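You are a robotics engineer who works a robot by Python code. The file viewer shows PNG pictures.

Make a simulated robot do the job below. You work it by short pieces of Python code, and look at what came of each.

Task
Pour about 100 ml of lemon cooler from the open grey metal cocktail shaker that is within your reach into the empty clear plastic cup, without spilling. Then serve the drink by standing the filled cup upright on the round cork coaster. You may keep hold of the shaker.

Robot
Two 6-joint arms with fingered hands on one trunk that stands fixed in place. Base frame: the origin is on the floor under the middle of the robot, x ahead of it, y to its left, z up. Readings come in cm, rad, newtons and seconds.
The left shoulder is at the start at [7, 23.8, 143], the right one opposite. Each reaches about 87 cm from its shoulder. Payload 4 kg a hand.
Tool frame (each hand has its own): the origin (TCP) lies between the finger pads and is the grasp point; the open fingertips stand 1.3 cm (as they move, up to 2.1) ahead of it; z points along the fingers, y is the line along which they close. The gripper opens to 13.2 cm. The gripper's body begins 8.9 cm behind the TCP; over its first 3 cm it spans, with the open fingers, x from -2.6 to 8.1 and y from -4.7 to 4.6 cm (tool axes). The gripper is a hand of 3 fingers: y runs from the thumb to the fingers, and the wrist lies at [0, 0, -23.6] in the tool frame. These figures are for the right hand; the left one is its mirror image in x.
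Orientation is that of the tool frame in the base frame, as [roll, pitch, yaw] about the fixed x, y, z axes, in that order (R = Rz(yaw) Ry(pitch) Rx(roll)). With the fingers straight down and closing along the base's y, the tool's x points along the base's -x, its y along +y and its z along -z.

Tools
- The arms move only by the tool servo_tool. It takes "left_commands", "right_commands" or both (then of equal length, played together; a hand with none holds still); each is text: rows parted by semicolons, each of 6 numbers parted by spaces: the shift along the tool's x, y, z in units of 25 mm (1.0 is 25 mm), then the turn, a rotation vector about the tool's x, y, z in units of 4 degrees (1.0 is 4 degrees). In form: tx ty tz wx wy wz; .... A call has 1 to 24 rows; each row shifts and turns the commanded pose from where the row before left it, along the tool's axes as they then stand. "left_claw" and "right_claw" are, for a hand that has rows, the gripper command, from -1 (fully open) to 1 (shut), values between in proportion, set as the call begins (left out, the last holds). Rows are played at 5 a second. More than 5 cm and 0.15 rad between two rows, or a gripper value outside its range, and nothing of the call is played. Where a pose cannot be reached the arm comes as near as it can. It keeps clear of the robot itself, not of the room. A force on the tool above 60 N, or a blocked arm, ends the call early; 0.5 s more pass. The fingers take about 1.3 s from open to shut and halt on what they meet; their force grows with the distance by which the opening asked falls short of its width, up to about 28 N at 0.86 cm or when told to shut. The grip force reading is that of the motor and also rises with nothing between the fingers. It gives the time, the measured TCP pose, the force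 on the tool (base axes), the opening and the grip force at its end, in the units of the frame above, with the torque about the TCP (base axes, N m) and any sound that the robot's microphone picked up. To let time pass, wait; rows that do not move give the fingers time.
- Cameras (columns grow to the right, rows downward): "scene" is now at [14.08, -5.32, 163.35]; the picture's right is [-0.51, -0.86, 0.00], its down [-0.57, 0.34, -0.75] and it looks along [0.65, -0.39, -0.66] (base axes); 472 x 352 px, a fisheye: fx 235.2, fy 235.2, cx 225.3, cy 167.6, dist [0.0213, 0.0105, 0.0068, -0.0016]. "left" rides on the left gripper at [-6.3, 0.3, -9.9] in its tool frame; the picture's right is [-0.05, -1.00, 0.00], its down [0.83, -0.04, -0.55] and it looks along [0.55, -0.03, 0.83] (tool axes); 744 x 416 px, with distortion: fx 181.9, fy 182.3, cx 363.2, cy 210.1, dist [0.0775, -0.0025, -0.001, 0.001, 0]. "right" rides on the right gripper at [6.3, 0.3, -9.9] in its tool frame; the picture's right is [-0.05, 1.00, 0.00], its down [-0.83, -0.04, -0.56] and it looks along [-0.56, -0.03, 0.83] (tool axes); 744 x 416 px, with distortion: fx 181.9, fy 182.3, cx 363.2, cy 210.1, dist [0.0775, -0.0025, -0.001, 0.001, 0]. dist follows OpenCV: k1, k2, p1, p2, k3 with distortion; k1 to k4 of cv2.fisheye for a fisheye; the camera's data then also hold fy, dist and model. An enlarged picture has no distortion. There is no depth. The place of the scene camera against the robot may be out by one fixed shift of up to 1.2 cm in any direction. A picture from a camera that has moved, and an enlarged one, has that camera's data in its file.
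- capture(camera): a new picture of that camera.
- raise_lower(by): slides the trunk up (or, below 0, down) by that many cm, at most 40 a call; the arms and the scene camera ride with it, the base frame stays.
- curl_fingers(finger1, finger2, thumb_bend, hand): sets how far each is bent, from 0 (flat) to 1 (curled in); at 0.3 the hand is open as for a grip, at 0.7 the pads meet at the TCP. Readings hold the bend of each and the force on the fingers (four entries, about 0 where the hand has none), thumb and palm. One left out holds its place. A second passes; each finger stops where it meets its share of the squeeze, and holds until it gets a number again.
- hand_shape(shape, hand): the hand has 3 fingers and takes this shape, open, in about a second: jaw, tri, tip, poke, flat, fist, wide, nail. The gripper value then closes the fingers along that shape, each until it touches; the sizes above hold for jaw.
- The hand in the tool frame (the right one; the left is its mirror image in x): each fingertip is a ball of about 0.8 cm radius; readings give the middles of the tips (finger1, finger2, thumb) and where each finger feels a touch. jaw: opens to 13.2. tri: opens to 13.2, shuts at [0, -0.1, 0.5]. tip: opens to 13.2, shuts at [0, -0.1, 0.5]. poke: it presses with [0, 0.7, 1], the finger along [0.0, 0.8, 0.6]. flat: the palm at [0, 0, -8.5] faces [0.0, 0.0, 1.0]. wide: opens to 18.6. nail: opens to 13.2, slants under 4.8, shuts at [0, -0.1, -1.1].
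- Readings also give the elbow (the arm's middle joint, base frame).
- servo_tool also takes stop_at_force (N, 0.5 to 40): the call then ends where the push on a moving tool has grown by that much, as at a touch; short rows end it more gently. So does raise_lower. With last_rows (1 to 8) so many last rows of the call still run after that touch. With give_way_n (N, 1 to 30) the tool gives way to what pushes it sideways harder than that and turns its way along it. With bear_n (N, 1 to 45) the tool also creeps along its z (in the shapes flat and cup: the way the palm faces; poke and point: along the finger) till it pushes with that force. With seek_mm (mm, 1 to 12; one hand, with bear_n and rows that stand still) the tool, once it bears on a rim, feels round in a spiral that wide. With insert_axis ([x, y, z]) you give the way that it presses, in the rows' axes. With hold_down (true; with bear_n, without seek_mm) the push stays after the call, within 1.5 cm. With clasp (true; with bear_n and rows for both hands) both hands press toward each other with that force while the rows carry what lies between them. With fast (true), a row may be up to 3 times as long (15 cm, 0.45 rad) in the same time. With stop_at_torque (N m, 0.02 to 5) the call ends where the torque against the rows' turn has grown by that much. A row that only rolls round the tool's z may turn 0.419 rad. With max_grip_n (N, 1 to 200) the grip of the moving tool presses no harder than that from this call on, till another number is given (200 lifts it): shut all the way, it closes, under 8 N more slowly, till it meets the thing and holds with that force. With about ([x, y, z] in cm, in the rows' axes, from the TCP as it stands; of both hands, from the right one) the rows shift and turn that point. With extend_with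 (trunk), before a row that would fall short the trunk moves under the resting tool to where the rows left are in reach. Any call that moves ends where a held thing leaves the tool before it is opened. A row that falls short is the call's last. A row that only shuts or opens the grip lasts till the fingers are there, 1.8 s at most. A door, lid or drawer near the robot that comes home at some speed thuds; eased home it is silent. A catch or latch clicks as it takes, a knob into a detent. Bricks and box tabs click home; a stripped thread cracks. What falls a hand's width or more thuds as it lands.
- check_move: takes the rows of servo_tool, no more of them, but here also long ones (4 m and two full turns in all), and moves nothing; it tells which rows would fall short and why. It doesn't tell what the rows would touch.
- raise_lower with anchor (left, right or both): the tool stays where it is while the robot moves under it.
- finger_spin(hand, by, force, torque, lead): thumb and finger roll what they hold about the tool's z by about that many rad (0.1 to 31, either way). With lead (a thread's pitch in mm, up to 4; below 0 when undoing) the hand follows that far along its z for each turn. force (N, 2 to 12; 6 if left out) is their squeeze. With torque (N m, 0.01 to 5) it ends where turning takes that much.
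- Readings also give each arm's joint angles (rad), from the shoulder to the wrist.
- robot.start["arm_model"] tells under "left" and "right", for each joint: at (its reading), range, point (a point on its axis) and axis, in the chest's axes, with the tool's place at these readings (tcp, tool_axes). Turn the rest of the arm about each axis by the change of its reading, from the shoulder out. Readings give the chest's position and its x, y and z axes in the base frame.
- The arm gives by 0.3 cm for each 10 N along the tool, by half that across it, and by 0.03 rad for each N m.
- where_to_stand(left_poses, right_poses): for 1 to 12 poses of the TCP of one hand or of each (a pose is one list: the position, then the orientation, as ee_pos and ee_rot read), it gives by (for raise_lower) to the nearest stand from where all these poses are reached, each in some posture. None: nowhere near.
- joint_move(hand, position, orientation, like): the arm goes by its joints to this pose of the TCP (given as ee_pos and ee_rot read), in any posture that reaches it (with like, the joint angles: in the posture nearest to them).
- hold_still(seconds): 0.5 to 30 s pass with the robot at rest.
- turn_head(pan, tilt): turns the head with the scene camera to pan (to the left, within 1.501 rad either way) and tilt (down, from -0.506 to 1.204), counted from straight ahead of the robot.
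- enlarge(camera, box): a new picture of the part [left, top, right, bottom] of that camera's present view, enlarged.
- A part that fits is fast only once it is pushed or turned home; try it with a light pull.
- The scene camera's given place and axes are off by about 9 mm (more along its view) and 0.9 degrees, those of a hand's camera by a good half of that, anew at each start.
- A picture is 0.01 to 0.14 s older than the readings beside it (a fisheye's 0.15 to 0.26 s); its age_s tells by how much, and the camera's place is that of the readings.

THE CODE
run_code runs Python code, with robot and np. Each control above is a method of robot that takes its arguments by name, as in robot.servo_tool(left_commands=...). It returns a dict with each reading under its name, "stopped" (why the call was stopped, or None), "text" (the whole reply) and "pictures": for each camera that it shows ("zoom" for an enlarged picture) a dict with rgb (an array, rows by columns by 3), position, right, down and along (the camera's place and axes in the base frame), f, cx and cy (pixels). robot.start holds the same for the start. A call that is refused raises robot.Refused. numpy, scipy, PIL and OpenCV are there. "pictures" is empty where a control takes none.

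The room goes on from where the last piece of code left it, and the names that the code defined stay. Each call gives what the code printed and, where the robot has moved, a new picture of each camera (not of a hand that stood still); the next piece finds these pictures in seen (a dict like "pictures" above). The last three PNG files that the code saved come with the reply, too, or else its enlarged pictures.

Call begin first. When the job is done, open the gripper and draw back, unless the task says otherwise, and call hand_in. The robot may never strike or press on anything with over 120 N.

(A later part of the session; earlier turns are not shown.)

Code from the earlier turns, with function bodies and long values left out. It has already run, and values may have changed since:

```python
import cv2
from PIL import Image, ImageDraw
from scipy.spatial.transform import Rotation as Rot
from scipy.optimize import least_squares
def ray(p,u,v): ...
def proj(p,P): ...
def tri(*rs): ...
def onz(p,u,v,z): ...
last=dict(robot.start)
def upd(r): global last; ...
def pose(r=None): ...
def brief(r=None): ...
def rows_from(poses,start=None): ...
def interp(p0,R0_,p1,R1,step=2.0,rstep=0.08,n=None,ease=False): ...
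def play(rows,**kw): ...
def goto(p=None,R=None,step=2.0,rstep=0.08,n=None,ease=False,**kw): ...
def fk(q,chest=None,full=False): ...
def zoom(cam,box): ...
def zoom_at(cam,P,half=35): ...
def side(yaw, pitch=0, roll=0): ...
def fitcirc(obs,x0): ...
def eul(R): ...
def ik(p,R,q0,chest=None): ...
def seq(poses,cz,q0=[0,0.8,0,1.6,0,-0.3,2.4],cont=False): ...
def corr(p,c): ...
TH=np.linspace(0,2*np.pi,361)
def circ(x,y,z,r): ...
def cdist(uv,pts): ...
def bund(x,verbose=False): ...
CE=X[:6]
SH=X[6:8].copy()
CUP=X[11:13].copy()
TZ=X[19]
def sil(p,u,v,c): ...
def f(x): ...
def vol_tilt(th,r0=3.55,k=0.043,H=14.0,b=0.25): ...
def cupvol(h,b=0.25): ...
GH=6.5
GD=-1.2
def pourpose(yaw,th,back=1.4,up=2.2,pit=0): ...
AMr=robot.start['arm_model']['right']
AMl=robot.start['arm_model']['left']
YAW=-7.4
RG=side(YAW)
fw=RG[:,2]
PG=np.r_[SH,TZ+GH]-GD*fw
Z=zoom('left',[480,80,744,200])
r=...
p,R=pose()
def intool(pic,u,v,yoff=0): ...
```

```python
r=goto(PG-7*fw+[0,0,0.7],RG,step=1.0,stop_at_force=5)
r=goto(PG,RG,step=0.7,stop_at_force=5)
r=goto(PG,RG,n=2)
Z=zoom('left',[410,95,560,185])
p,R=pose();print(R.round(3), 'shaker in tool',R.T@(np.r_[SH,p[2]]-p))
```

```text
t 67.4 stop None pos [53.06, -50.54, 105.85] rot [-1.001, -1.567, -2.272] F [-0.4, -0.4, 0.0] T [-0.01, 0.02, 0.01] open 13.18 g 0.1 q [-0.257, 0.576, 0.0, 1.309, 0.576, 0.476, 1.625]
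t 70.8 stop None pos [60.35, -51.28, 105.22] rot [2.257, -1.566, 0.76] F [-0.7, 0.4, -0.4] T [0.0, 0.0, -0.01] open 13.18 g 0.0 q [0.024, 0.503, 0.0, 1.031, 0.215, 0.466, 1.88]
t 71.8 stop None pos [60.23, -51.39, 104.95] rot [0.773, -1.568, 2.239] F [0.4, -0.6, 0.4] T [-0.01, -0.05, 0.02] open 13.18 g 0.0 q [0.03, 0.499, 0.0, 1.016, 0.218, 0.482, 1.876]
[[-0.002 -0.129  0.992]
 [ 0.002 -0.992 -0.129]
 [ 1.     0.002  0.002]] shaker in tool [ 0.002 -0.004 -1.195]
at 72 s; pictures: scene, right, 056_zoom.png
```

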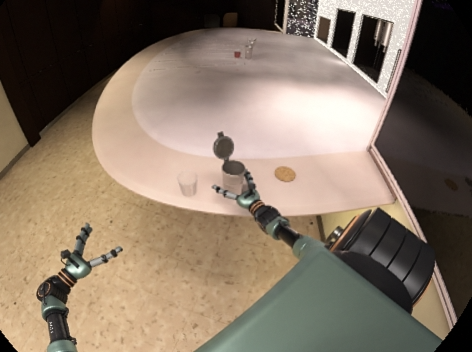

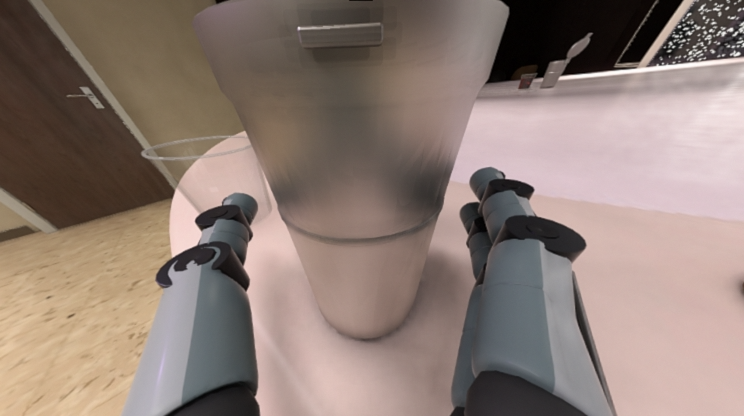

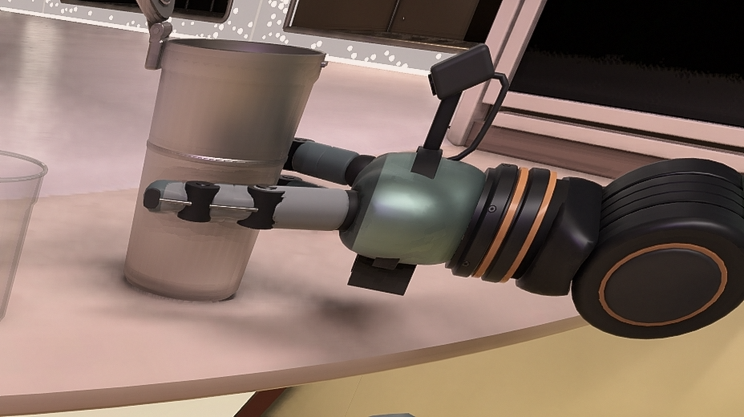

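```python
ZR='0 0 0 0 0 0'
def grip(v,n=4,**kw):
    r=upd(robot.servo_tool(right_commands='; '.join([ZR]*n),right_claw=v,**kw));brief(r)
    print({k:v for k,v in r.items() if k.startswith('right_') and any(s in k for s in('finger','touch','bend','mean'))});return r
r=grip(-0.42)
r=grip(1,n=10,max_grip_n=4)
```

```text
t 73.7 stop None pos [60.24, -51.39, 104.93] rot [0.542, -1.567, 2.471] F [0.5, -0.3, -0.5] T [0.03, -0.01, 0.01] open 9.13 g 0.2 q [0.03, 0.499, 0.0, 1.014, 0.216, 0.482, 1.876]
{'right_mean force': [0.17, 0.07, -0.04], 'right_bend': [0.42, 0.42, 0.43], 'right_finger forces': [0.0, 0.0, 0.1, 0.0, 0.0, 0.1], 'right_fingertips': [[1.19, 5.4, 0.56], [-1.25, 5.37, 0.54], [0.03, -5.55, 0.39]]}
t 76.9 stop None pos [60.21, -51.41, 105.05] rot [0.549, -1.567, 2.465] F [0.8, -1.7, -0.5] T [0.0, -0.01, -0.01] open 7.27 g 4.4 q [0.03, 0.499, 0.0, 1.016, 0.218, 0.482, 1.876]
{'right_mean force': [0.15, -0.99, 0.03], 'right_bend': [0.47, 0.48, 0.48], 'right_finger forces': [1.8, 2.6, 0.1, 0.0, 3.0, 0.0], 'right_fingertips': [[1.15, 4.52, 0.57], [-1.12, 4.37, 0.49], [-0.01, -4.49, 0.33]], 'right_touch': [[1.28, 3.86, 0.29], [-1.05, 3.78, 0.44], [-0.01, -3.9, -0.49]]}
at 77 s; pictures: scene, right, left
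```

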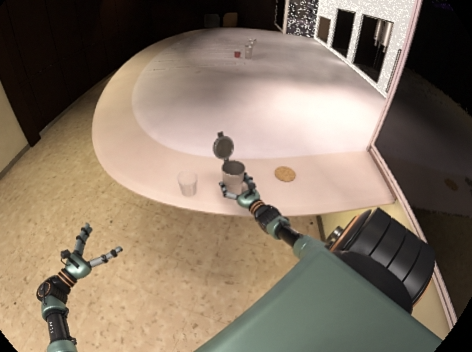

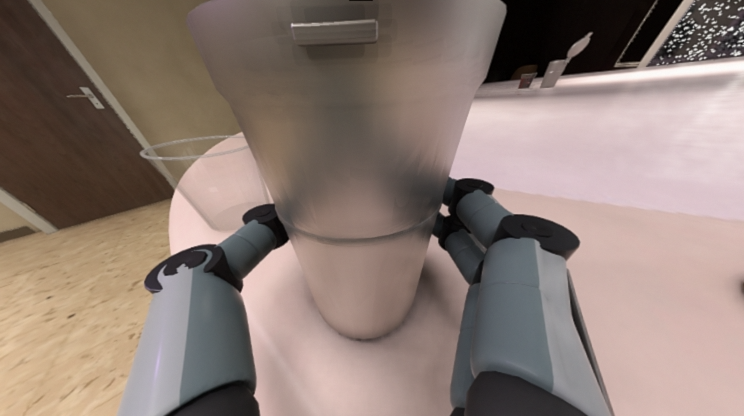

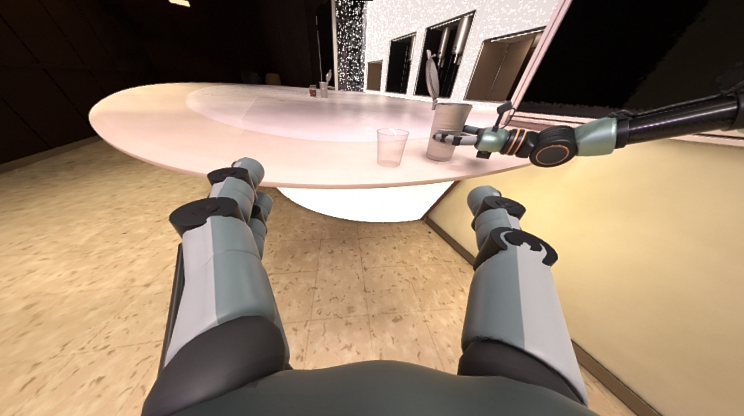

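```python
r=grip(1,n=6,max_grip_n=22)
PGm,RGm=pose()
r=goto(PG+[0,0,2.5],RG,n=10,ease=True)
r=upd(robot.hold_still(seconds=20));print(r['right_mean force'],r['right_wrist_torque'],r.get('right_touch'),r['right_finger forces'],r['right_opening'])
W0=r['right_mean force']
Z=zoom('left',[400,40,520,170])
```

```text
t 78.2 stop None pos [60.33, -51.36, 104.85] rot [0.575, -1.567, 2.441] F [2.1, 0.2, 0.7] T [-0.03, 0.03, 0.0] open 6.82 g 21.9 q [0.03, 0.499, 0.0, 1.016, 0.218, 0.482, 1.874]
{'right_mean force': [0.66, -0.19, 0.08], 'right_bend': [0.48, 0.49, 0.49], 'right_finger forces': [11.0, 12.3, 0.0, 0.0, 22.8, 0.0], 'right_fingertips': [[1.11, 4.36, 0.49], [-1.23, 4.25, 0.47], [0.02, -4.3, 0.42]], 'right_touch': [[1.25, 3.89, 0.44], [-1.13, 3.75, 0.39], [-0.04, -3.81, -0.42]]}
t 80.5 stop None pos [60.21, -51.44, 107.7] rot [-1.848, -1.57, -1.427] F [0.5, 0.9, -4.1] T [0.01, -0.03, -0.02] open 6.63 g 22.3 q [-0.037, 0.546, 0.0, 1.169, 0.361, 0.387, 1.784]
[-0.06, 0.02, -4.07] [0.02, -0.04, -0.01] [[1.23, 3.78, 0.36], [-1.08, 3.73, 0.42], [0.01, -3.63, 0.11]] [10.5, 11.7, 0.0, 0.0, 22.1, 0.0] 6.63
at 101 s; pictures: scene, right, left, 064_zoom.png
```

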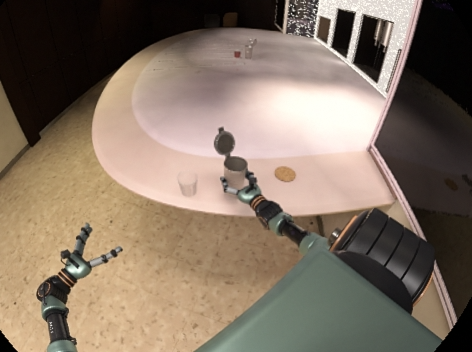

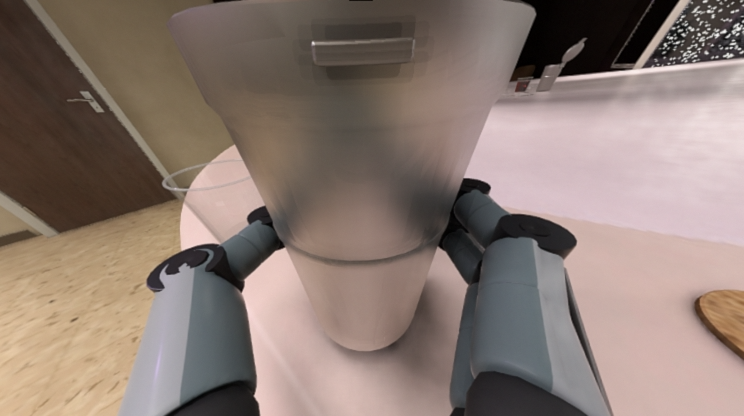

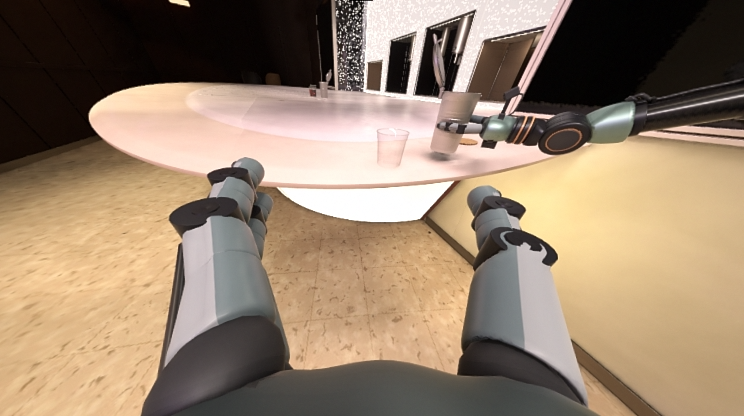

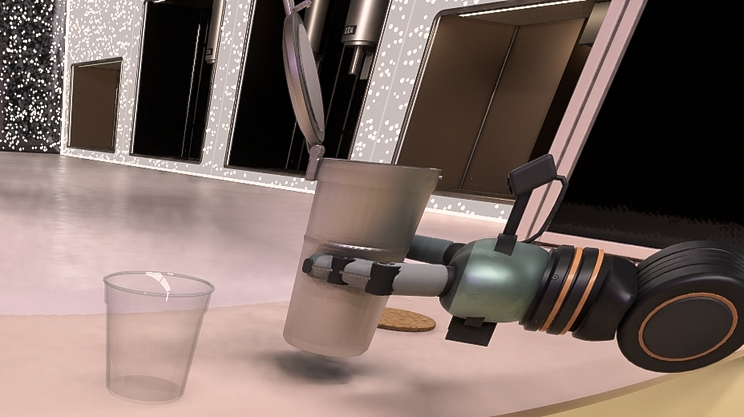

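```python
a=robot.capture(camera='right')['pictures']['right']
r=upd(robot.hold_still(seconds=10));print(r['right_mean force'],r.get('right_touch'),r['right_finger forces'],r['right_opening'],r['right_fingertips'])
b=robot.capture(camera='right')['pictures']['right']
def shift(a,b,box=(305,30,425,75),m=15):
    x0,y0,x1,y1=box;A=cv2.cvtColor(a['rgb'],cv2.COLOR_RGB2GRAY);B=cv2.cvtColor(b['rgb'],cv2.COLOR_RGB2GRAY)
    T=cv2.resize(A[y0:y1,x0:x1],None,fx=4,fy=4);I=cv2.resize(B[y0-m:y1+m,x0-m:x1+m],None,fx=4,fy=4)
    _,v,_,l=cv2.minMaxLoc(cv2.matchTemplate(I,T,cv2.TM_CCOEFF_NORMED));return (l[0]/4-m,l[1]/4-m,round(v,2))
print(shift(a,b))
Image.fromarray(b['rgb']).resize((1488,832),Image.BICUBIC).save('b.png')
brief()
```

```text
[0.02, -0.03, -4.04] [[1.23, 3.77, 0.34], [-1.12, 3.61, 0.37], [0.0, -3.6, 0.0]] [11.3, 11.2, 0.0, 0.0, 22.1, 0.0] 6.63 [[1.19, 4.34, 0.47], [-1.25, 4.1, 0.51], [-0.01, -4.2, 0.48]]
(-4.75, 8.25, 0.98)
t 110.5 stop None pos [60.22, -51.43, 107.7] rot [-1.632, -1.569, -1.644] F [-0.5, 0.2, -4.4] T [0.02, -0.01, -0.01] open 6.63 g 22.1 q [-0.037, 0.546, 0.0, 1.169, 0.361, 0.387, 1.784]
at 111 s; pictures: scene, b.png
```

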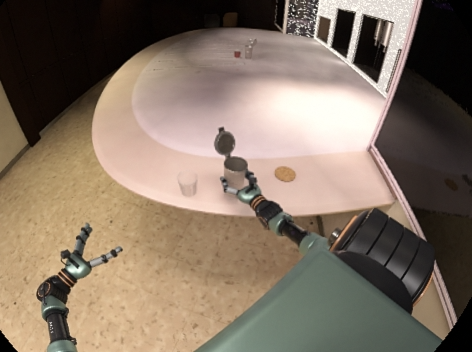

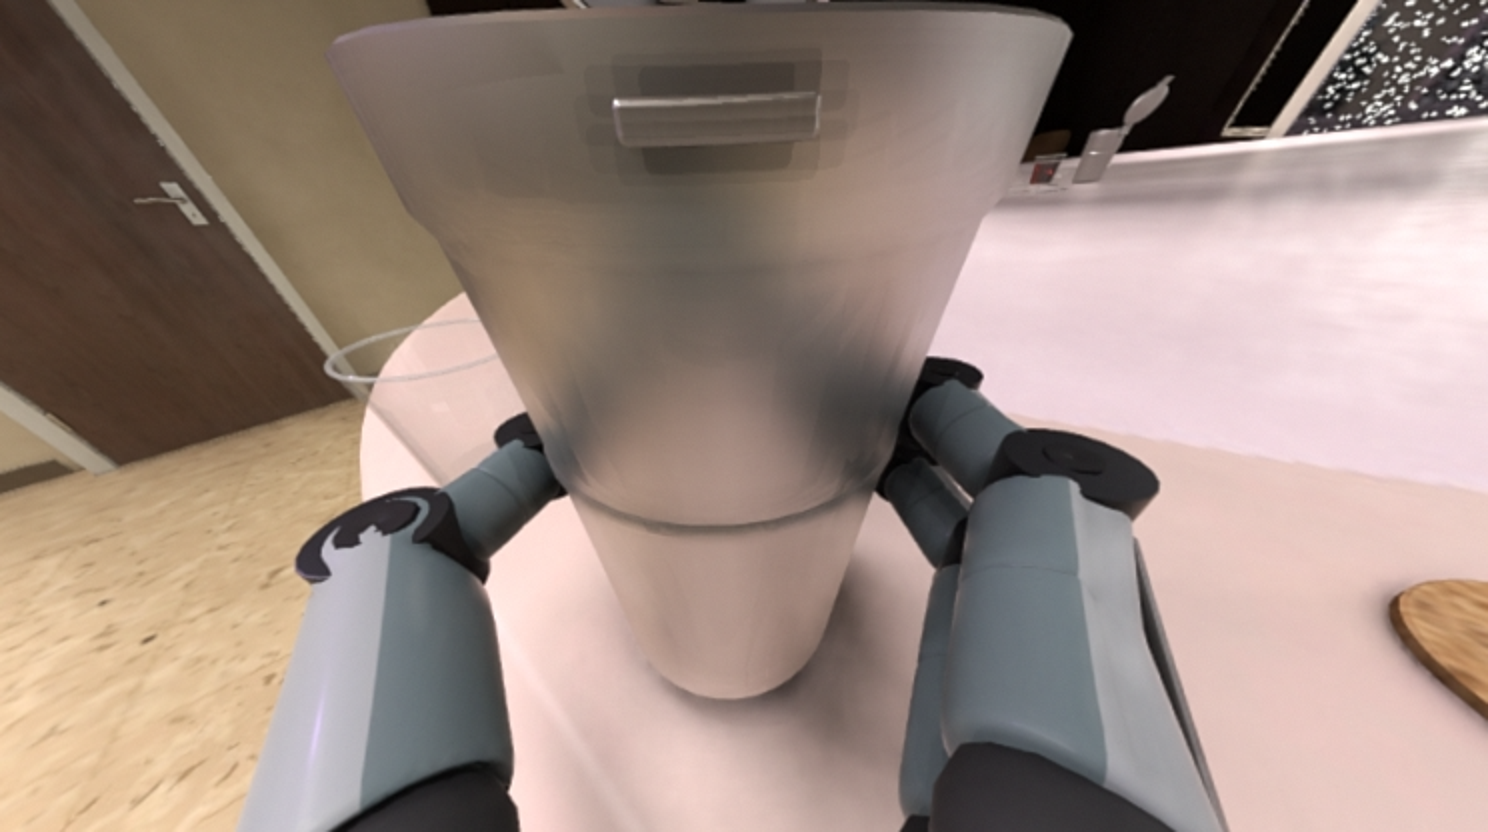

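```python
fr=[b]
for k in range(4):
    r=upd(robot.hold_still(seconds=3));c=robot.capture(camera='right')['pictures']['right']
    print(r['time'],shift(fr[-1],c,(295,38,420,85)),shift(fr[-1],c,(320,250,410,280),8),r.get('right_touch'),r['right_finger forces'],r['right_opening']);fr.append(c)
Z2=zoom('left',[400,40,520,170])
Image.fromarray(c['rgb']).resize((1488,832),Image.BICUBIC).save('b.png')
Image.fromarray(np.vstack([Z['rgb'],Z2['rgb']])).save('z.png')
```

```text
113.5 (0.0, 0.0, 1.0) (0.0, 0.0, 1.0) [[1.24, 3.74, 0.31], [-1.06, 3.58, 0.43], [0.01, -3.6, 0.1]] [11.2, 11.2, 0.1, 0.0, 22.2, 0.0] 6.63
116.5 (0.0, 0.0, 1.0) (0.0, 0.0, 1.0) [[1.23, 3.85, 0.29], [-1.08, 3.61, 0.37], [-0.01, -3.55, 0.11]] [11.3, 11.2, 0.1, 0.0, 22.1, 0.0] 6.63
119.5 (0.0, 0.0, 1.0) (0.0, 0.0, 1.0) [[1.16, 3.78, 0.3], [-1.12, 3.59, 0.42], [-0.07, -3.6, 0.09]] [11.3, 11.3, 0.0, 0.0, 22.2, 0.1] 6.63
122.5 (1.5, -3.75, 0.98) (0.25, -1.25, 0.99) [[1.23, 3.78, 0.27], [-1.1, 3.65, 0.35], [0.05, -3.64, 0.09]] [10.4, 11.5, 0.0, 0.0, 21.6, 0.1] 6.62
at 123 s; pictures: scene, b.png, z.png
```

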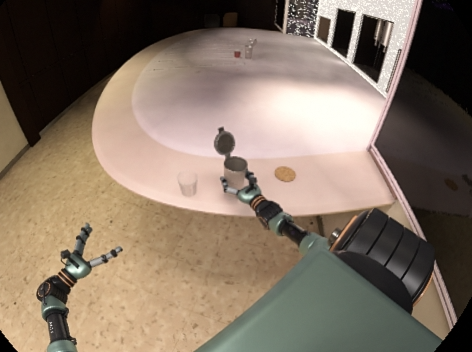

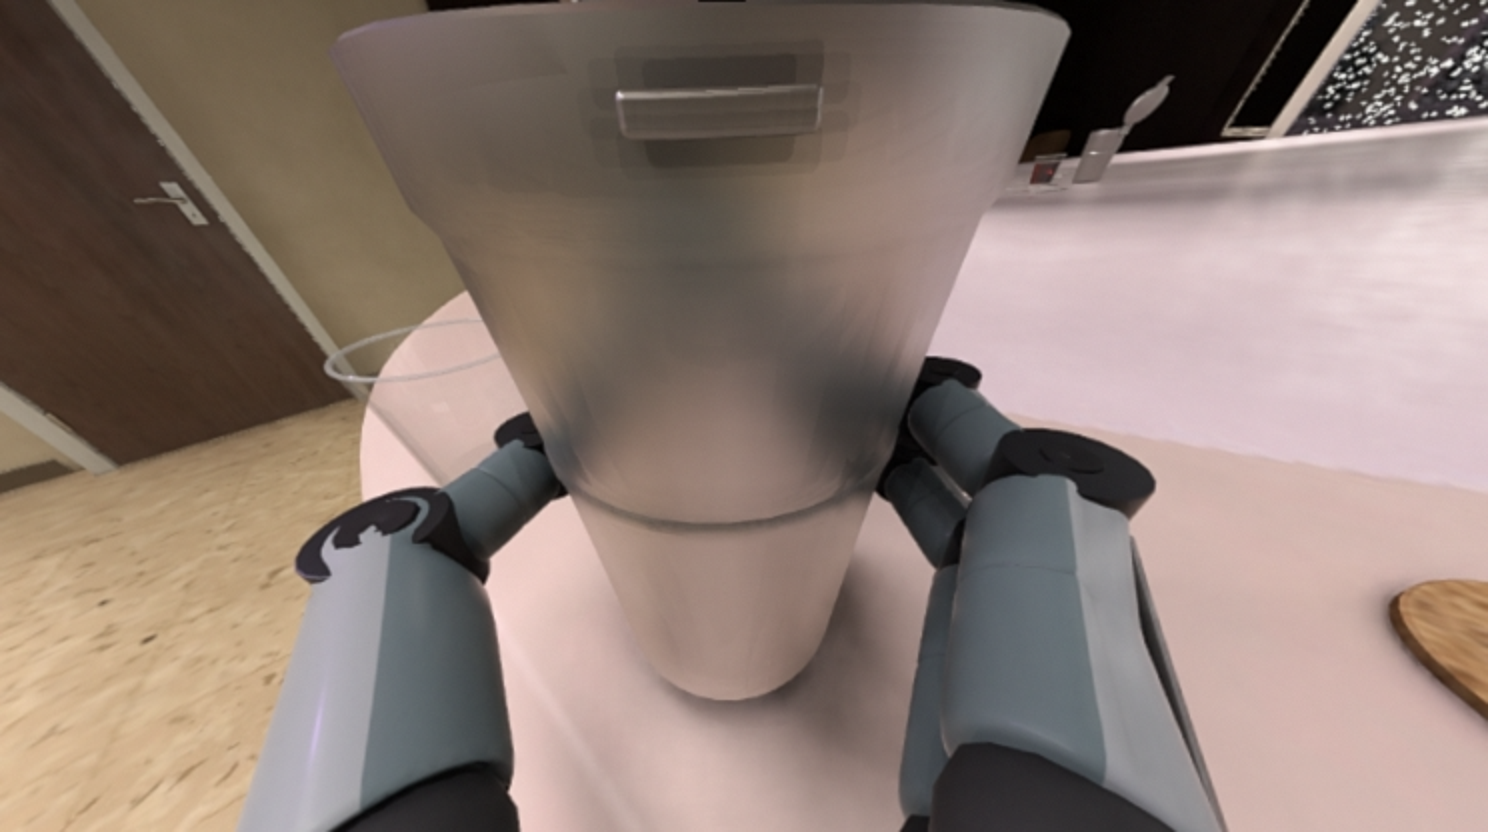

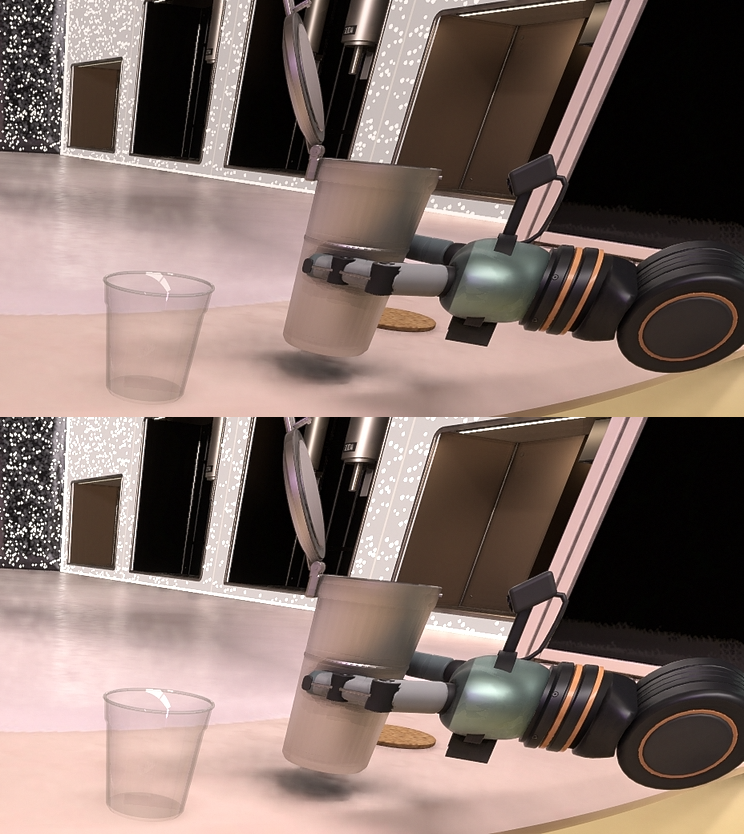

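```python
def fit_inhand(pic,feat,r=None):
    p,R=pose(r);pc=corr(pic,CE)
    def model(x,h,rad):
        C=np.stack([h-GH+0*TH,rad*np.cos(TH),rad*np.sin(TH)],1)
        return C@Rot.from_rotvec(x[3:6]).as_matrix().T+x[:3]
    def f(x):
        res=[]
        for (h,rad),pts in feat['circ']:
            res+=cdist(proj(pc,model(x,h,rad)@R.T+p),pts)
        cat=Rot.from_rotvec(x[3:6]).apply([112.08-TZ-GH,0,-4.42])+x[:3]
        res+=list(0.5*(proj(pc,R@cat+p)[0]-feat['catch']))
        return res
    s=least_squares(f,[0,0,GD,0,0,0]);return s.x,s.fun
feat={'catch':np.array([360,55.]),'circ':[((14.0,4.39),[(166,23),(190,11),(534,16),(520,6)]),((8.35,4.12),[(290,244),(325,258),(362,263),(400,258),(434,243)]),((0.15,3.62),[(332,337),(345,346),(365,350),(388,345),(403,333)])]}
xs,e=fit_inhand(c,feat);print(xs[:3],np.degrees(xs[3:]),e.round(1))
RS=Rot.from_rotvec(xs[3:]).as_matrix();TS=xs[:3]
print('lip',RS@[14-GH,-4.39,0]+TS)
```

```text
[-0.107  0.179 -1.987] [3.161 1.516 0.717] [ 2.3  0.2  0.9 -1.2  2.3  3.7  2.   0.6 -1.8  0.3 -0.5 -0.7 -1.6 -1.6 -0.  -1.9]
lip [ 7.441 -4.105 -2.426]
at 123 s; pictures: none, as the robot has not moved
```

```python
LIP=np.array([7.45,-4.15,-2.4])
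from scipy.interpolate import PchipInterpolator as PI
kt=[0,30,50,62,70,78,90];fb=PI(kt,[8,5.5,2.8,1.6,1.4,1.4,1.4]);fu=PI(kt,[11,7.5,4.6,3.0,2.4,2.0,2.0])
def PP(t): return pourpose(YAW,t,float(fb(t)),float(fu(t)))
hs=np.linspace(0,14,29);an=np.linspace(0,2*np.pi,36,endpoint=False)
body=np.array([[h-GH,(3.7+.05*h)*np.cos(a),(3.7+.05*h)*np.sin(a)] for h in hs for a in an])@RS.T+TS
thumb=np.array([[x,y,z] for x in(-1.3,1.3) for y,z in[(-5.2,1.3),(-6.2,-2),(-7,-4.5),(-5.5,-9)]])
for t in (0,15,30,40,50,55,62,70,78,82):
    p_,R_=PP(t);out=[]
    for pts in (body,thumb):
        P=pts@R_.T+p_;dr=np.maximum(np.hypot(*(P[:,:2]-CUP).T)-4.2,0);dz=np.maximum(P[:,2]-106.88,0)
        out+=[np.hypot(dr,dz).min().round(2),(P[:,2].min()-TZ).round(2)]
    print(t,p_,out)
p0,_=PP(0)
r=goto([60.3,-51.5,p0[2]],RG,step=1,ease=True)
r=goto(p0,RG,step=1,ease=True)
def tiltpath(t0,t1,n,ease=True):
    s=np.arange(1,n+1)/n
    if ease: s=s*s*(3-2*s)
    return [PP(t0+(t1-t0)*x) for x in s]
r=play(rows_from(tiltpath(0,55,24)));brief()
Z=zoom('left',[350,70,470,180]);S3=zoom('scene',[150,120,260,215])
```

```text
0 [ 71.692 -50.116 110.43 ] [np.float64(4.24), np.float64(5.18), np.float64(2.63), np.float64(10.59)]
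15 [ 71.597 -50.843 110.123] [np.float64(5.42), np.float64(4.31), np.float64(2.6), np.float64(8.51)]
30 [ 71.606 -50.779 110.003] [np.float64(5.12), np.float64(3.98), np.float64(2.38), np.float64(6.84)]
40 [ 71.693 -50.106 109.911] [np.float64(4.08), np.float64(4.03), np.float64(2.1), np.float64(5.87)]
50 [ 71.817 -49.148 109.87 ] [np.float64(2.81), np.float64(4.35), np.float64(1.86), np.float64(5.13)]
55 [ 71.88  -48.663 109.883] [np.float64(2.22), np.float64(4.63), np.float64(1.79), np.float64(4.86)]
62 [ 71.952 -48.109 110.047] [np.float64(1.6), np.float64(5.25), np.float64(1.87), np.float64(4.71)]
70 [ 71.992 -47.805 110.632] [np.float64(1.46), np.float64(6.46), np.float64(2.29), np.float64(5.07)]
78 [ 72.027 -47.537 111.39 ] [np.float64(1.53), np.float64(7.96), np.float64(2.8), np.float64(5.73)]
82 [ 72.052 -47.344 111.953] [np.float64(1.74), np.float64(8.93), np.float64(3.02), np.float64(6.3)]
t 124.2 stop None pos [60.15, -51.5, 110.37] rot [-1.721, -1.569, -1.547] F [0.5, 0.1, -3.2] T [0.01, -0.05, 0.0] open 6.62 g 21.5 q [-0.08, 0.599, 0.0, 1.288, 0.497, 0.318, 1.7]
t 128.1 stop None pos [71.7, -50.13, 110.53] rot [-1.462, -1.569, -1.803] F [0.1, -0.5, -4.5] T [0.0, -0.01, 0.01] open 6.62 g 21.4 q [0.38, 0.428, 0.0, 0.81, -0.106, 0.37, 2.068]
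t 133.1 stop None pos [71.97, -48.65, 109.69] rot [1.572, -0.61, 1.437] F [-1.1, 1.0, -3.9] T [0.0, -0.01, -0.01] open 6.62 g 22.2 q [0.379, 0.394, 0.0, 0.808, -0.044, 0.367, 1.018]
at 133 s; pictures: scene, right, 083_zoom.png, 084_zoom.png
```

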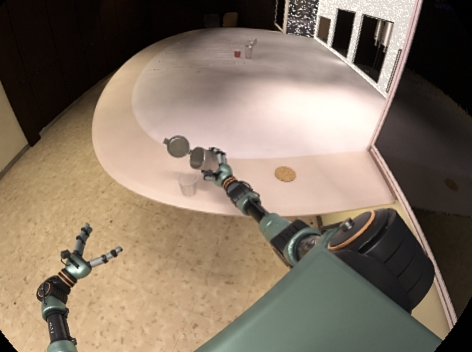

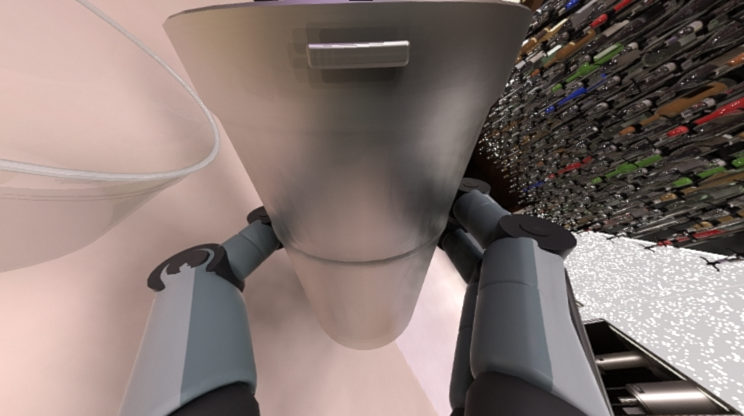

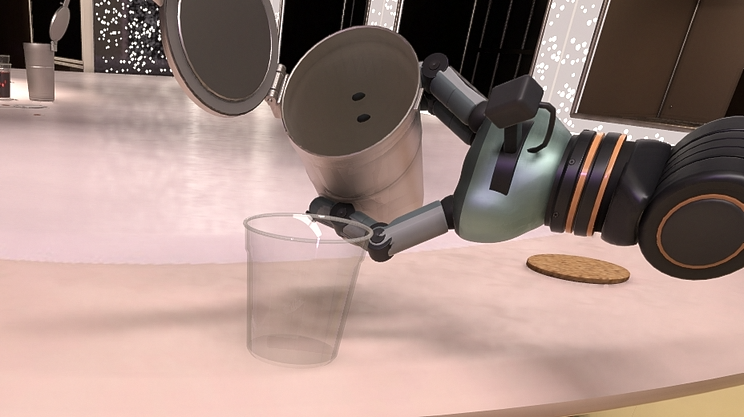

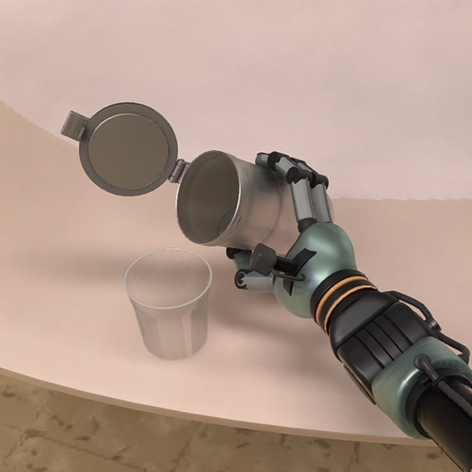

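```python
def shaker_circ(h,rad,r=None):
    p,R=pose(r);C=np.stack([h-GH+0*TH,rad*np.cos(TH),rad*np.sin(TH)],1)
    return (C@RS.T+TS)@R.T+p
def camfix(pic,pts):
    s=least_squares(lambda x:cdist(proj(pic,circ(*CUP,106.88,4.2))+x,pts),[0,0]);return s.x
def overlay(pic,off,extra=[],sc=2):
    im=Image.fromarray(pic['rgb']).resize((pic['rgb'].shape[1]*sc,pic['rgb'].shape[0]*sc),Image.BICUBIC);d=ImageDraw.Draw(im)
    rim=shaker_circ(14,4.39);lip=rim[rim[:,2].argmin()]
    for C,col in [(circ(*CUP,106.88,4.2),'lime'),(rim,'red'),(np.array([lip,[lip[0],lip[1],106.88]]),'blue')]+extra:
        d.line([tuple(x) for x in (proj(pic,C)+off+.5)*sc],fill=col)
    return im,lip
o1=camfix(Z,[(243,222),(374,232),(308,213),(308,242)]);o2=camfix(S3,[(124,282),(213,278),(168,248),(168,310)])
print(o1,o2)
im,lip=overlay(Z,o1);im.save('o1.png');im,lip=overlay(S3,o2);im.save('o2.png');print(lip,lip[:2]-CUP)
r=upd(robot.hold_still(seconds=15));print(r['right_mean force'])
```

```text
[ 0.333 -5.649] [-9.524 -6.836]
[ 70.841 -39.966 110.588] [-0.036 -2.208]
[-0.06, 0.0, -4.13]
at 148 s; pictures: scene, o1.png, o2.png
```

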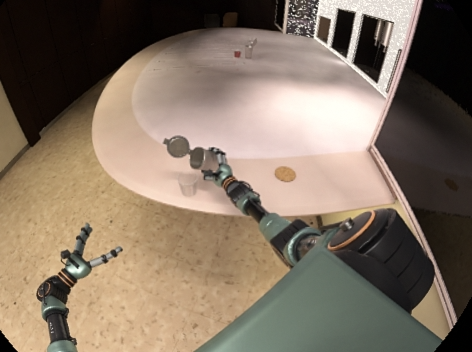

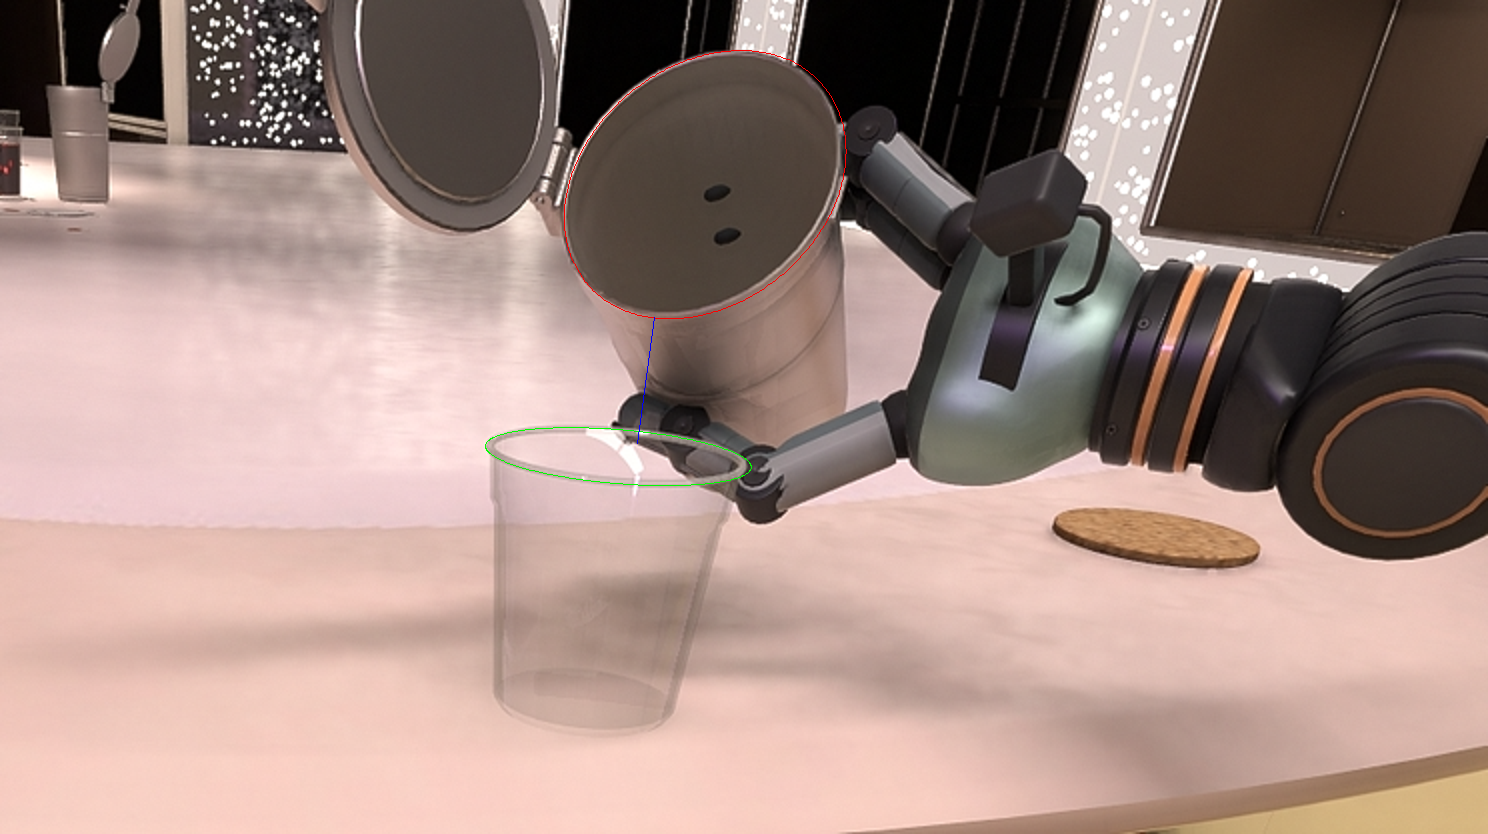

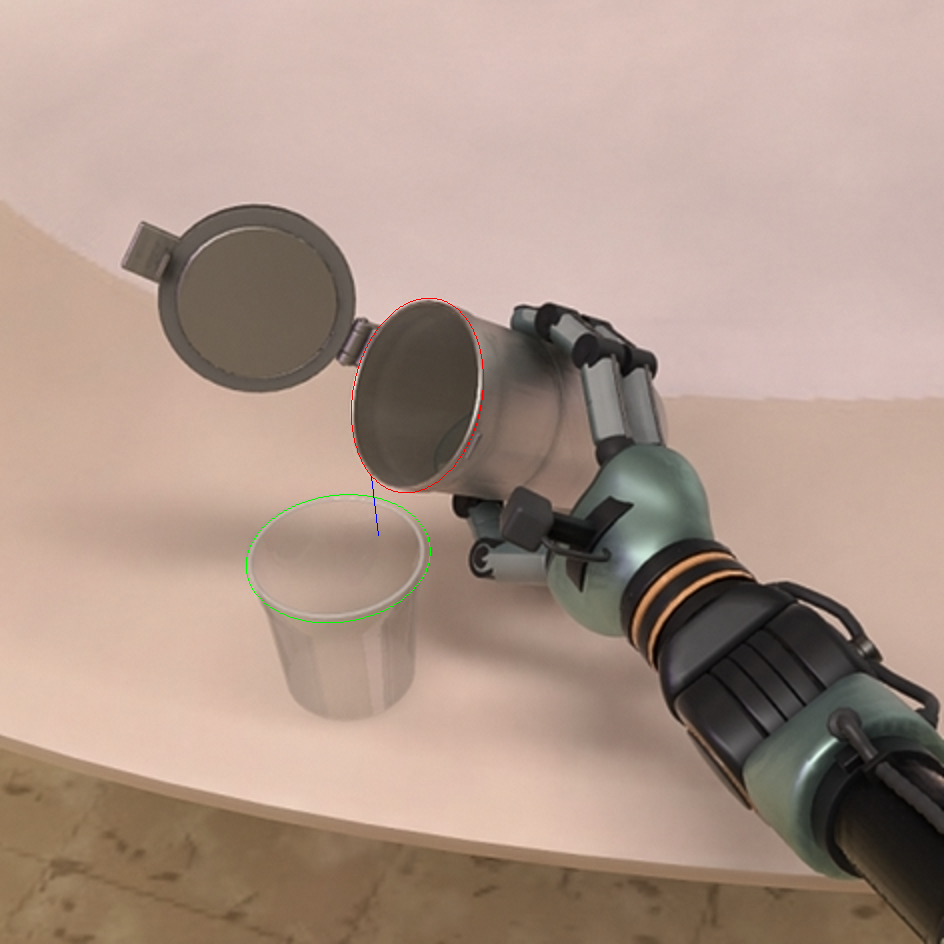

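```python
def tilt_now(r=None):
    p,R=pose(r);ax=R@RS[:,0];return float(np.degrees(np.arccos(ax[2])))
def hand_tilt(r=None):
    p,R=pose(r);return float(np.degrees(np.arccos(R[2,0])))
def look():
    global Z,S3
    Z=zoom('left',[357,95,437,175]);S3=zoom('scene',[170,140,230,200])
    rim=shaker_circ(14,4.39);lip=rim[rim[:,2].argmin()]
    print('tilt',round(tilt_now(),2),'hand',round(hand_tilt(),2),'lip',lip-np.r_[CUP,106.88],[l for l in last['text'].split('\n') if 'sound' in l or 'heard' in l])
r=play(rows_from(tiltpath(55,63,14)));brief()
r=upd(robot.hold_still(seconds=1));look()
```

```text
t 151.1 stop None pos [71.96, -48.06, 110.26] rot [1.576, -0.472, 1.443] F [1.4, 0.0, -3.6] T [0.03, -0.03, -0.01] open 6.6 g 21.4 q [0.36, 0.396, 0.0, 0.857, -0.054, 0.335, 0.89]
tilt 62.09 hand 62.84 lip [-0.033 -1.572  3.118] []
at 152 s; pictures: scene, right, 090_zoom.png, 091_zoom.png
```

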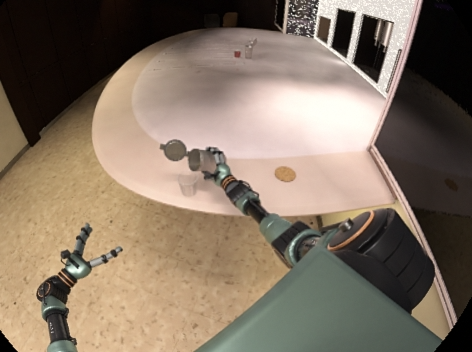

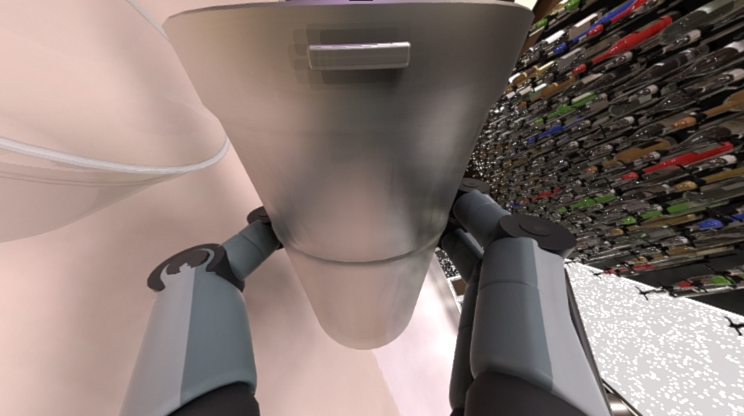

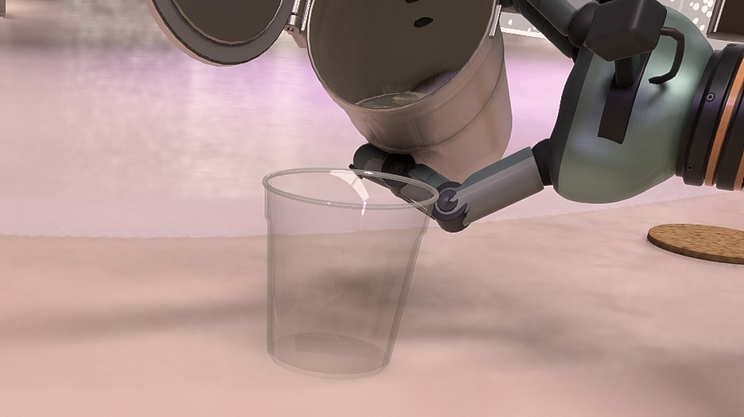

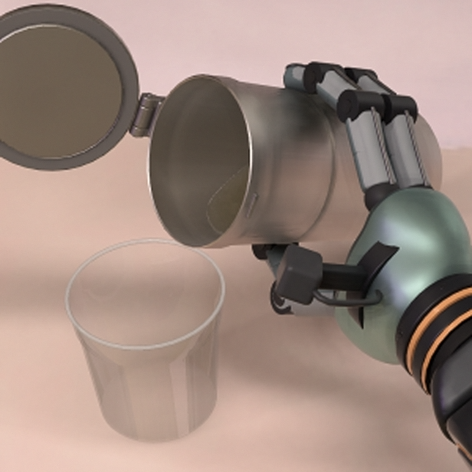

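```python
r=play(rows_from(tiltpath(63,72.5,14)));brief()
Za=zoom('left',[357,95,437,175]);Sa=zoom('scene',[170,140,230,200]);print(tilt_now())
r=play(rows_from([PP(72.5)]*4+tiltpath(72.5,66,6)));brief()
r=upd(robot.hold_still(seconds=20));print(r['right_mean force']);look()
Image.fromarray(np.vstack([Za['rgb'],Z['rgb']])).save('z.png');Image.fromarray(np.hstack([Sa['rgb'],S3['rgb']])).save('s.png')
```

```text
t 155.3 stop None pos [72.05, -47.57, 110.74] rot [1.568, -0.298, 1.442] F [1.0, 0.1, -3.4] T [-0.03, -0.02, -0.03] open 6.6 g 22.2 q [0.347, 0.394, 0.0, 0.895, -0.024, 0.312, 0.691]
72.17817110773774
t 158.5 stop None pos [71.94, -48.01, 110.42] rot [1.572, -0.416, 1.442] F [0.2, 0.2, -4.2] T [-0.05, -0.02, -0.02] open 6.6 g 21.4 q [0.356, 0.396, 0.0, 0.869, -0.042, 0.326, 0.826]
[-0.04, 0.06, -3.69]
tilt 65.41 hand 66.16 lip [-0.004 -1.555  2.781] []
at 179 s; pictures: scene, right, z.png, s.png
```

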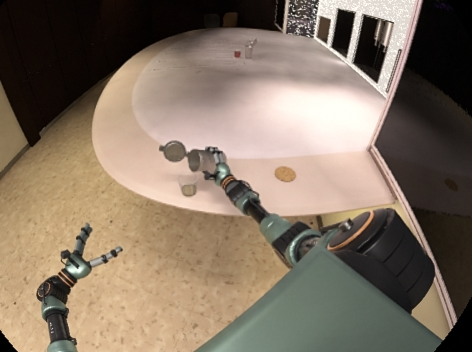

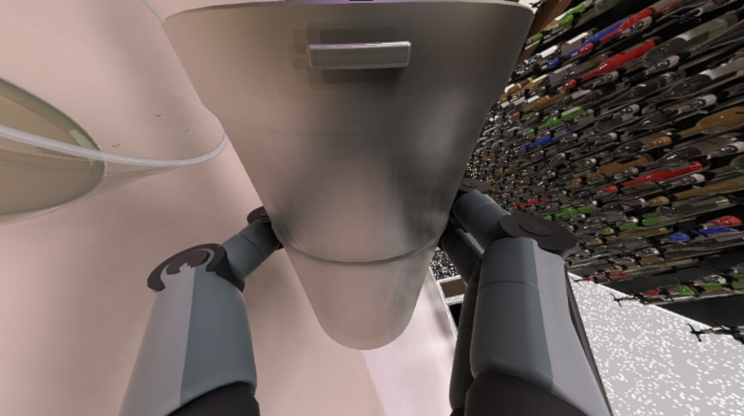

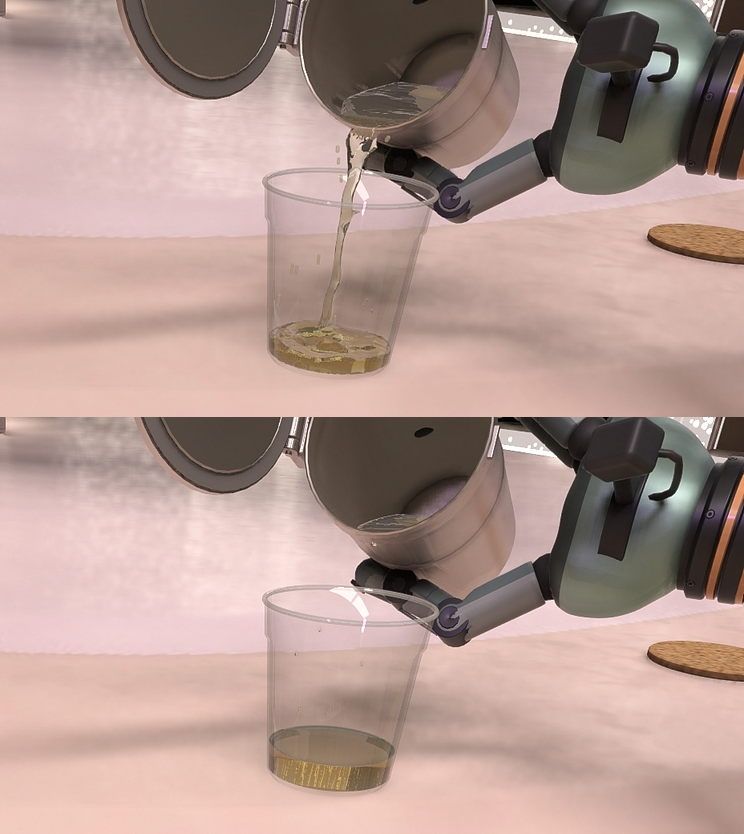

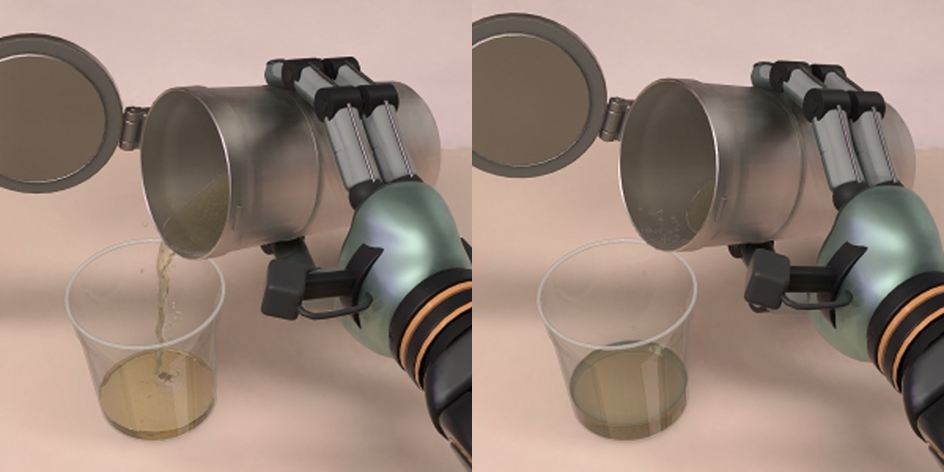

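```python
def cuplook():
    Lz=zoom('left',[358,114,426,182])
    off=camfix(Lz,[(288,99),(488,117),(390,85),(390,131)]) if False else None
    return Lz
Lz=cuplook();print(Lz['f'],Lz['cx'],Lz['cy'])
im=Image.fromarray(Lz['rgb']).crop((250,60,530,350)).resize((1120,1160),Image.BICUBIC);im.save('l.png')
```

```text
1146.5 192.6 591.1
at 179 s; pictures: l.png
```

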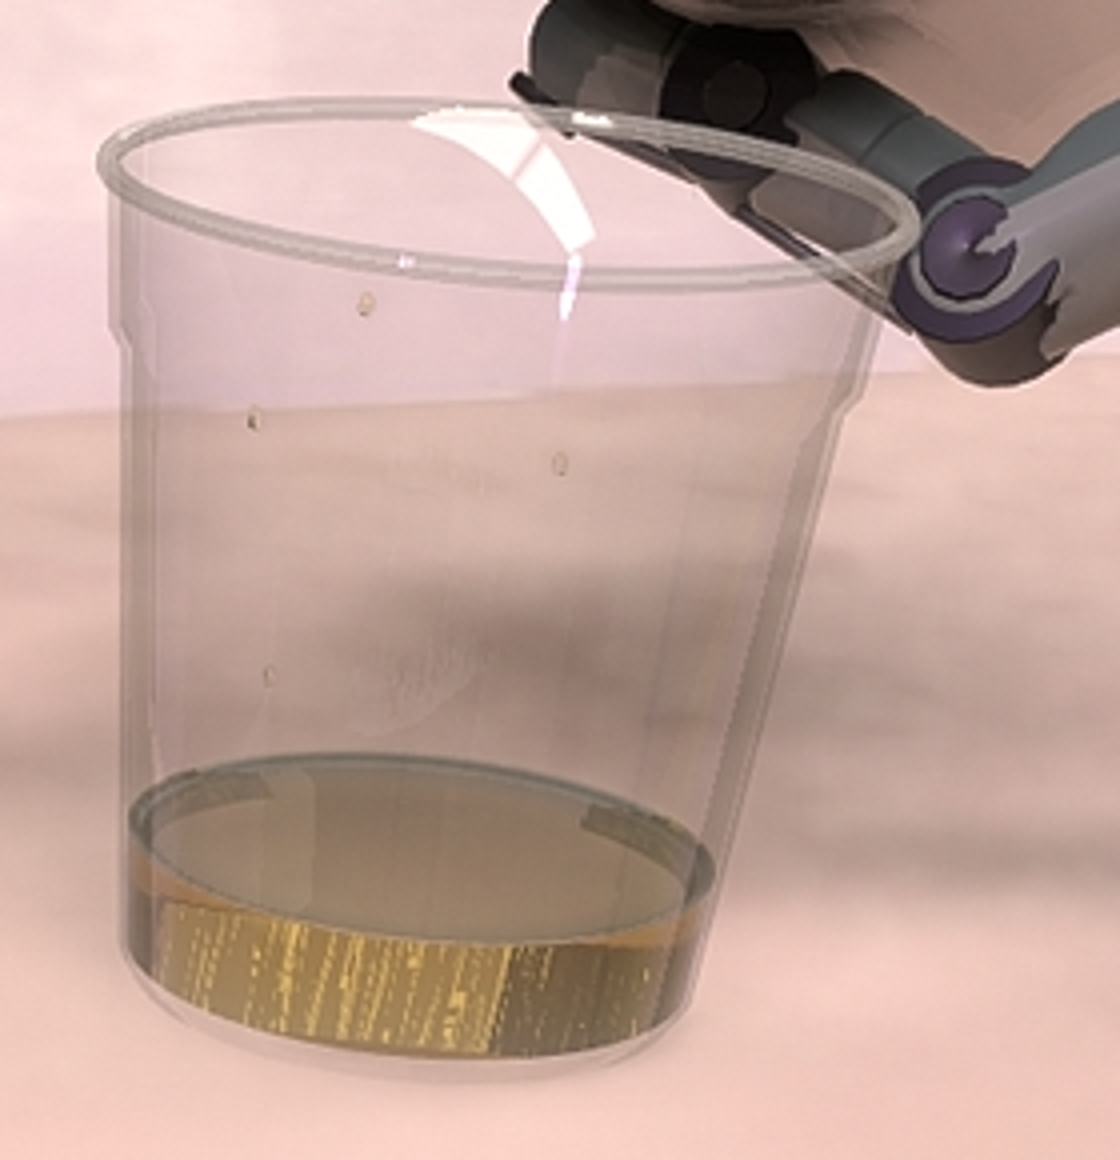

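```python
def px(pts): return [((u+.5)/4-.5+250,(v+.5)/4-.5+60) for u,v in pts]
rimp=px([(96,160),(923,222),(350,95),(600,111),(400,274),(650,293)])
def level(Lz,surf,floor=px([(170,996),(280,1036),(400,1056),(520,1060),(620,1043)]),rimp=rimp):
    off=camfix(Lz,rimp)
    s=least_squares(lambda x:cdist(proj(Lz,circ(CUP[0]+x[2],CUP[1],TZ+x[0],x[1]))+off,surf),[2,3.2,0])
    fl=least_squares(lambda x:cdist(proj(Lz,circ(CUP[0]+s.x[2],CUP[1],TZ+x[0],3.09))+off,floor),[.3])
    h,r1=s.x[:2];b=fl.x[0];r0=r1-0.088*(h-b)
    print('off',off,'surf',s.x,s.fun.round(1),'floor',fl.x,fl.fun.round(1),'vol',np.pi*(h-b)*(r0*r0+r0*r1+r1*r1)/3)
level(Lz,px([(127,822),(717,878),(340,751),(500,765),(300,925),(520,946),(200,770),(650,930)]))
```

```text
off [-0.045 -8.636] surf [1.622 3.185 0.012] [-0.3 -0.1 -0.1  0.1  0.1  0.4  0.5 -0.1] floor [0.364] [-0.7  0.1  0.4 -0.   0.1] vol 38.72644694889926
at 179 s; pictures: none, as the robot has not moved
```

```python
r=play(rows_from(tiltpath(66,76.7,14)));brief()
Za=zoom('left',[357,95,437,175]);Sa=zoom('scene',[170,140,230,200]);print(tilt_now())
r=play(rows_from([PP(76.7)]*4+tiltpath(76.7,69,6)));brief()
r=upd(robot.hold_still(seconds=20));print(r['right_mean force']);look()
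Lz=cuplook()
Image.fromarray(np.vstack([Za['rgb'],Z['rgb']])).save('z.png');Image.fromarray(np.hstack([Sa['rgb'],S3['rgb']])).save('s.png')
Image.fromarray(Lz['rgb']).crop((250,60,530,350)).resize((1120,1160),Image.BICUBIC).save('l.png')
```

```text
t 181.6 stop None pos [72.03, -47.54, 111.03] rot [1.57, -0.239, 1.439] F [0.3, -0.4, -3.7] T [-0.02, -0.04, -0.02] open 6.6 g 22.2 q [0.337, 0.398, 0.0, 0.923, -0.026, 0.29, 0.639]
75.55436640959455
t 185.0 stop None pos [71.85, -48.01, 110.71] rot [1.573, -0.365, 1.443] F [0.5, -0.2, -3.7] T [-0.05, -0.05, 0.0] open 6.59 g 21.4 q [0.349, 0.4, 0.0, 0.887, -0.044, 0.316, 0.778]
[0.03, 0.03, -3.17]
tilt 68.45 hand 69.2 lip [-0.112 -1.629  2.671] []
at 205 s; pictures: scene, right, z.png, s.png, l.png
```

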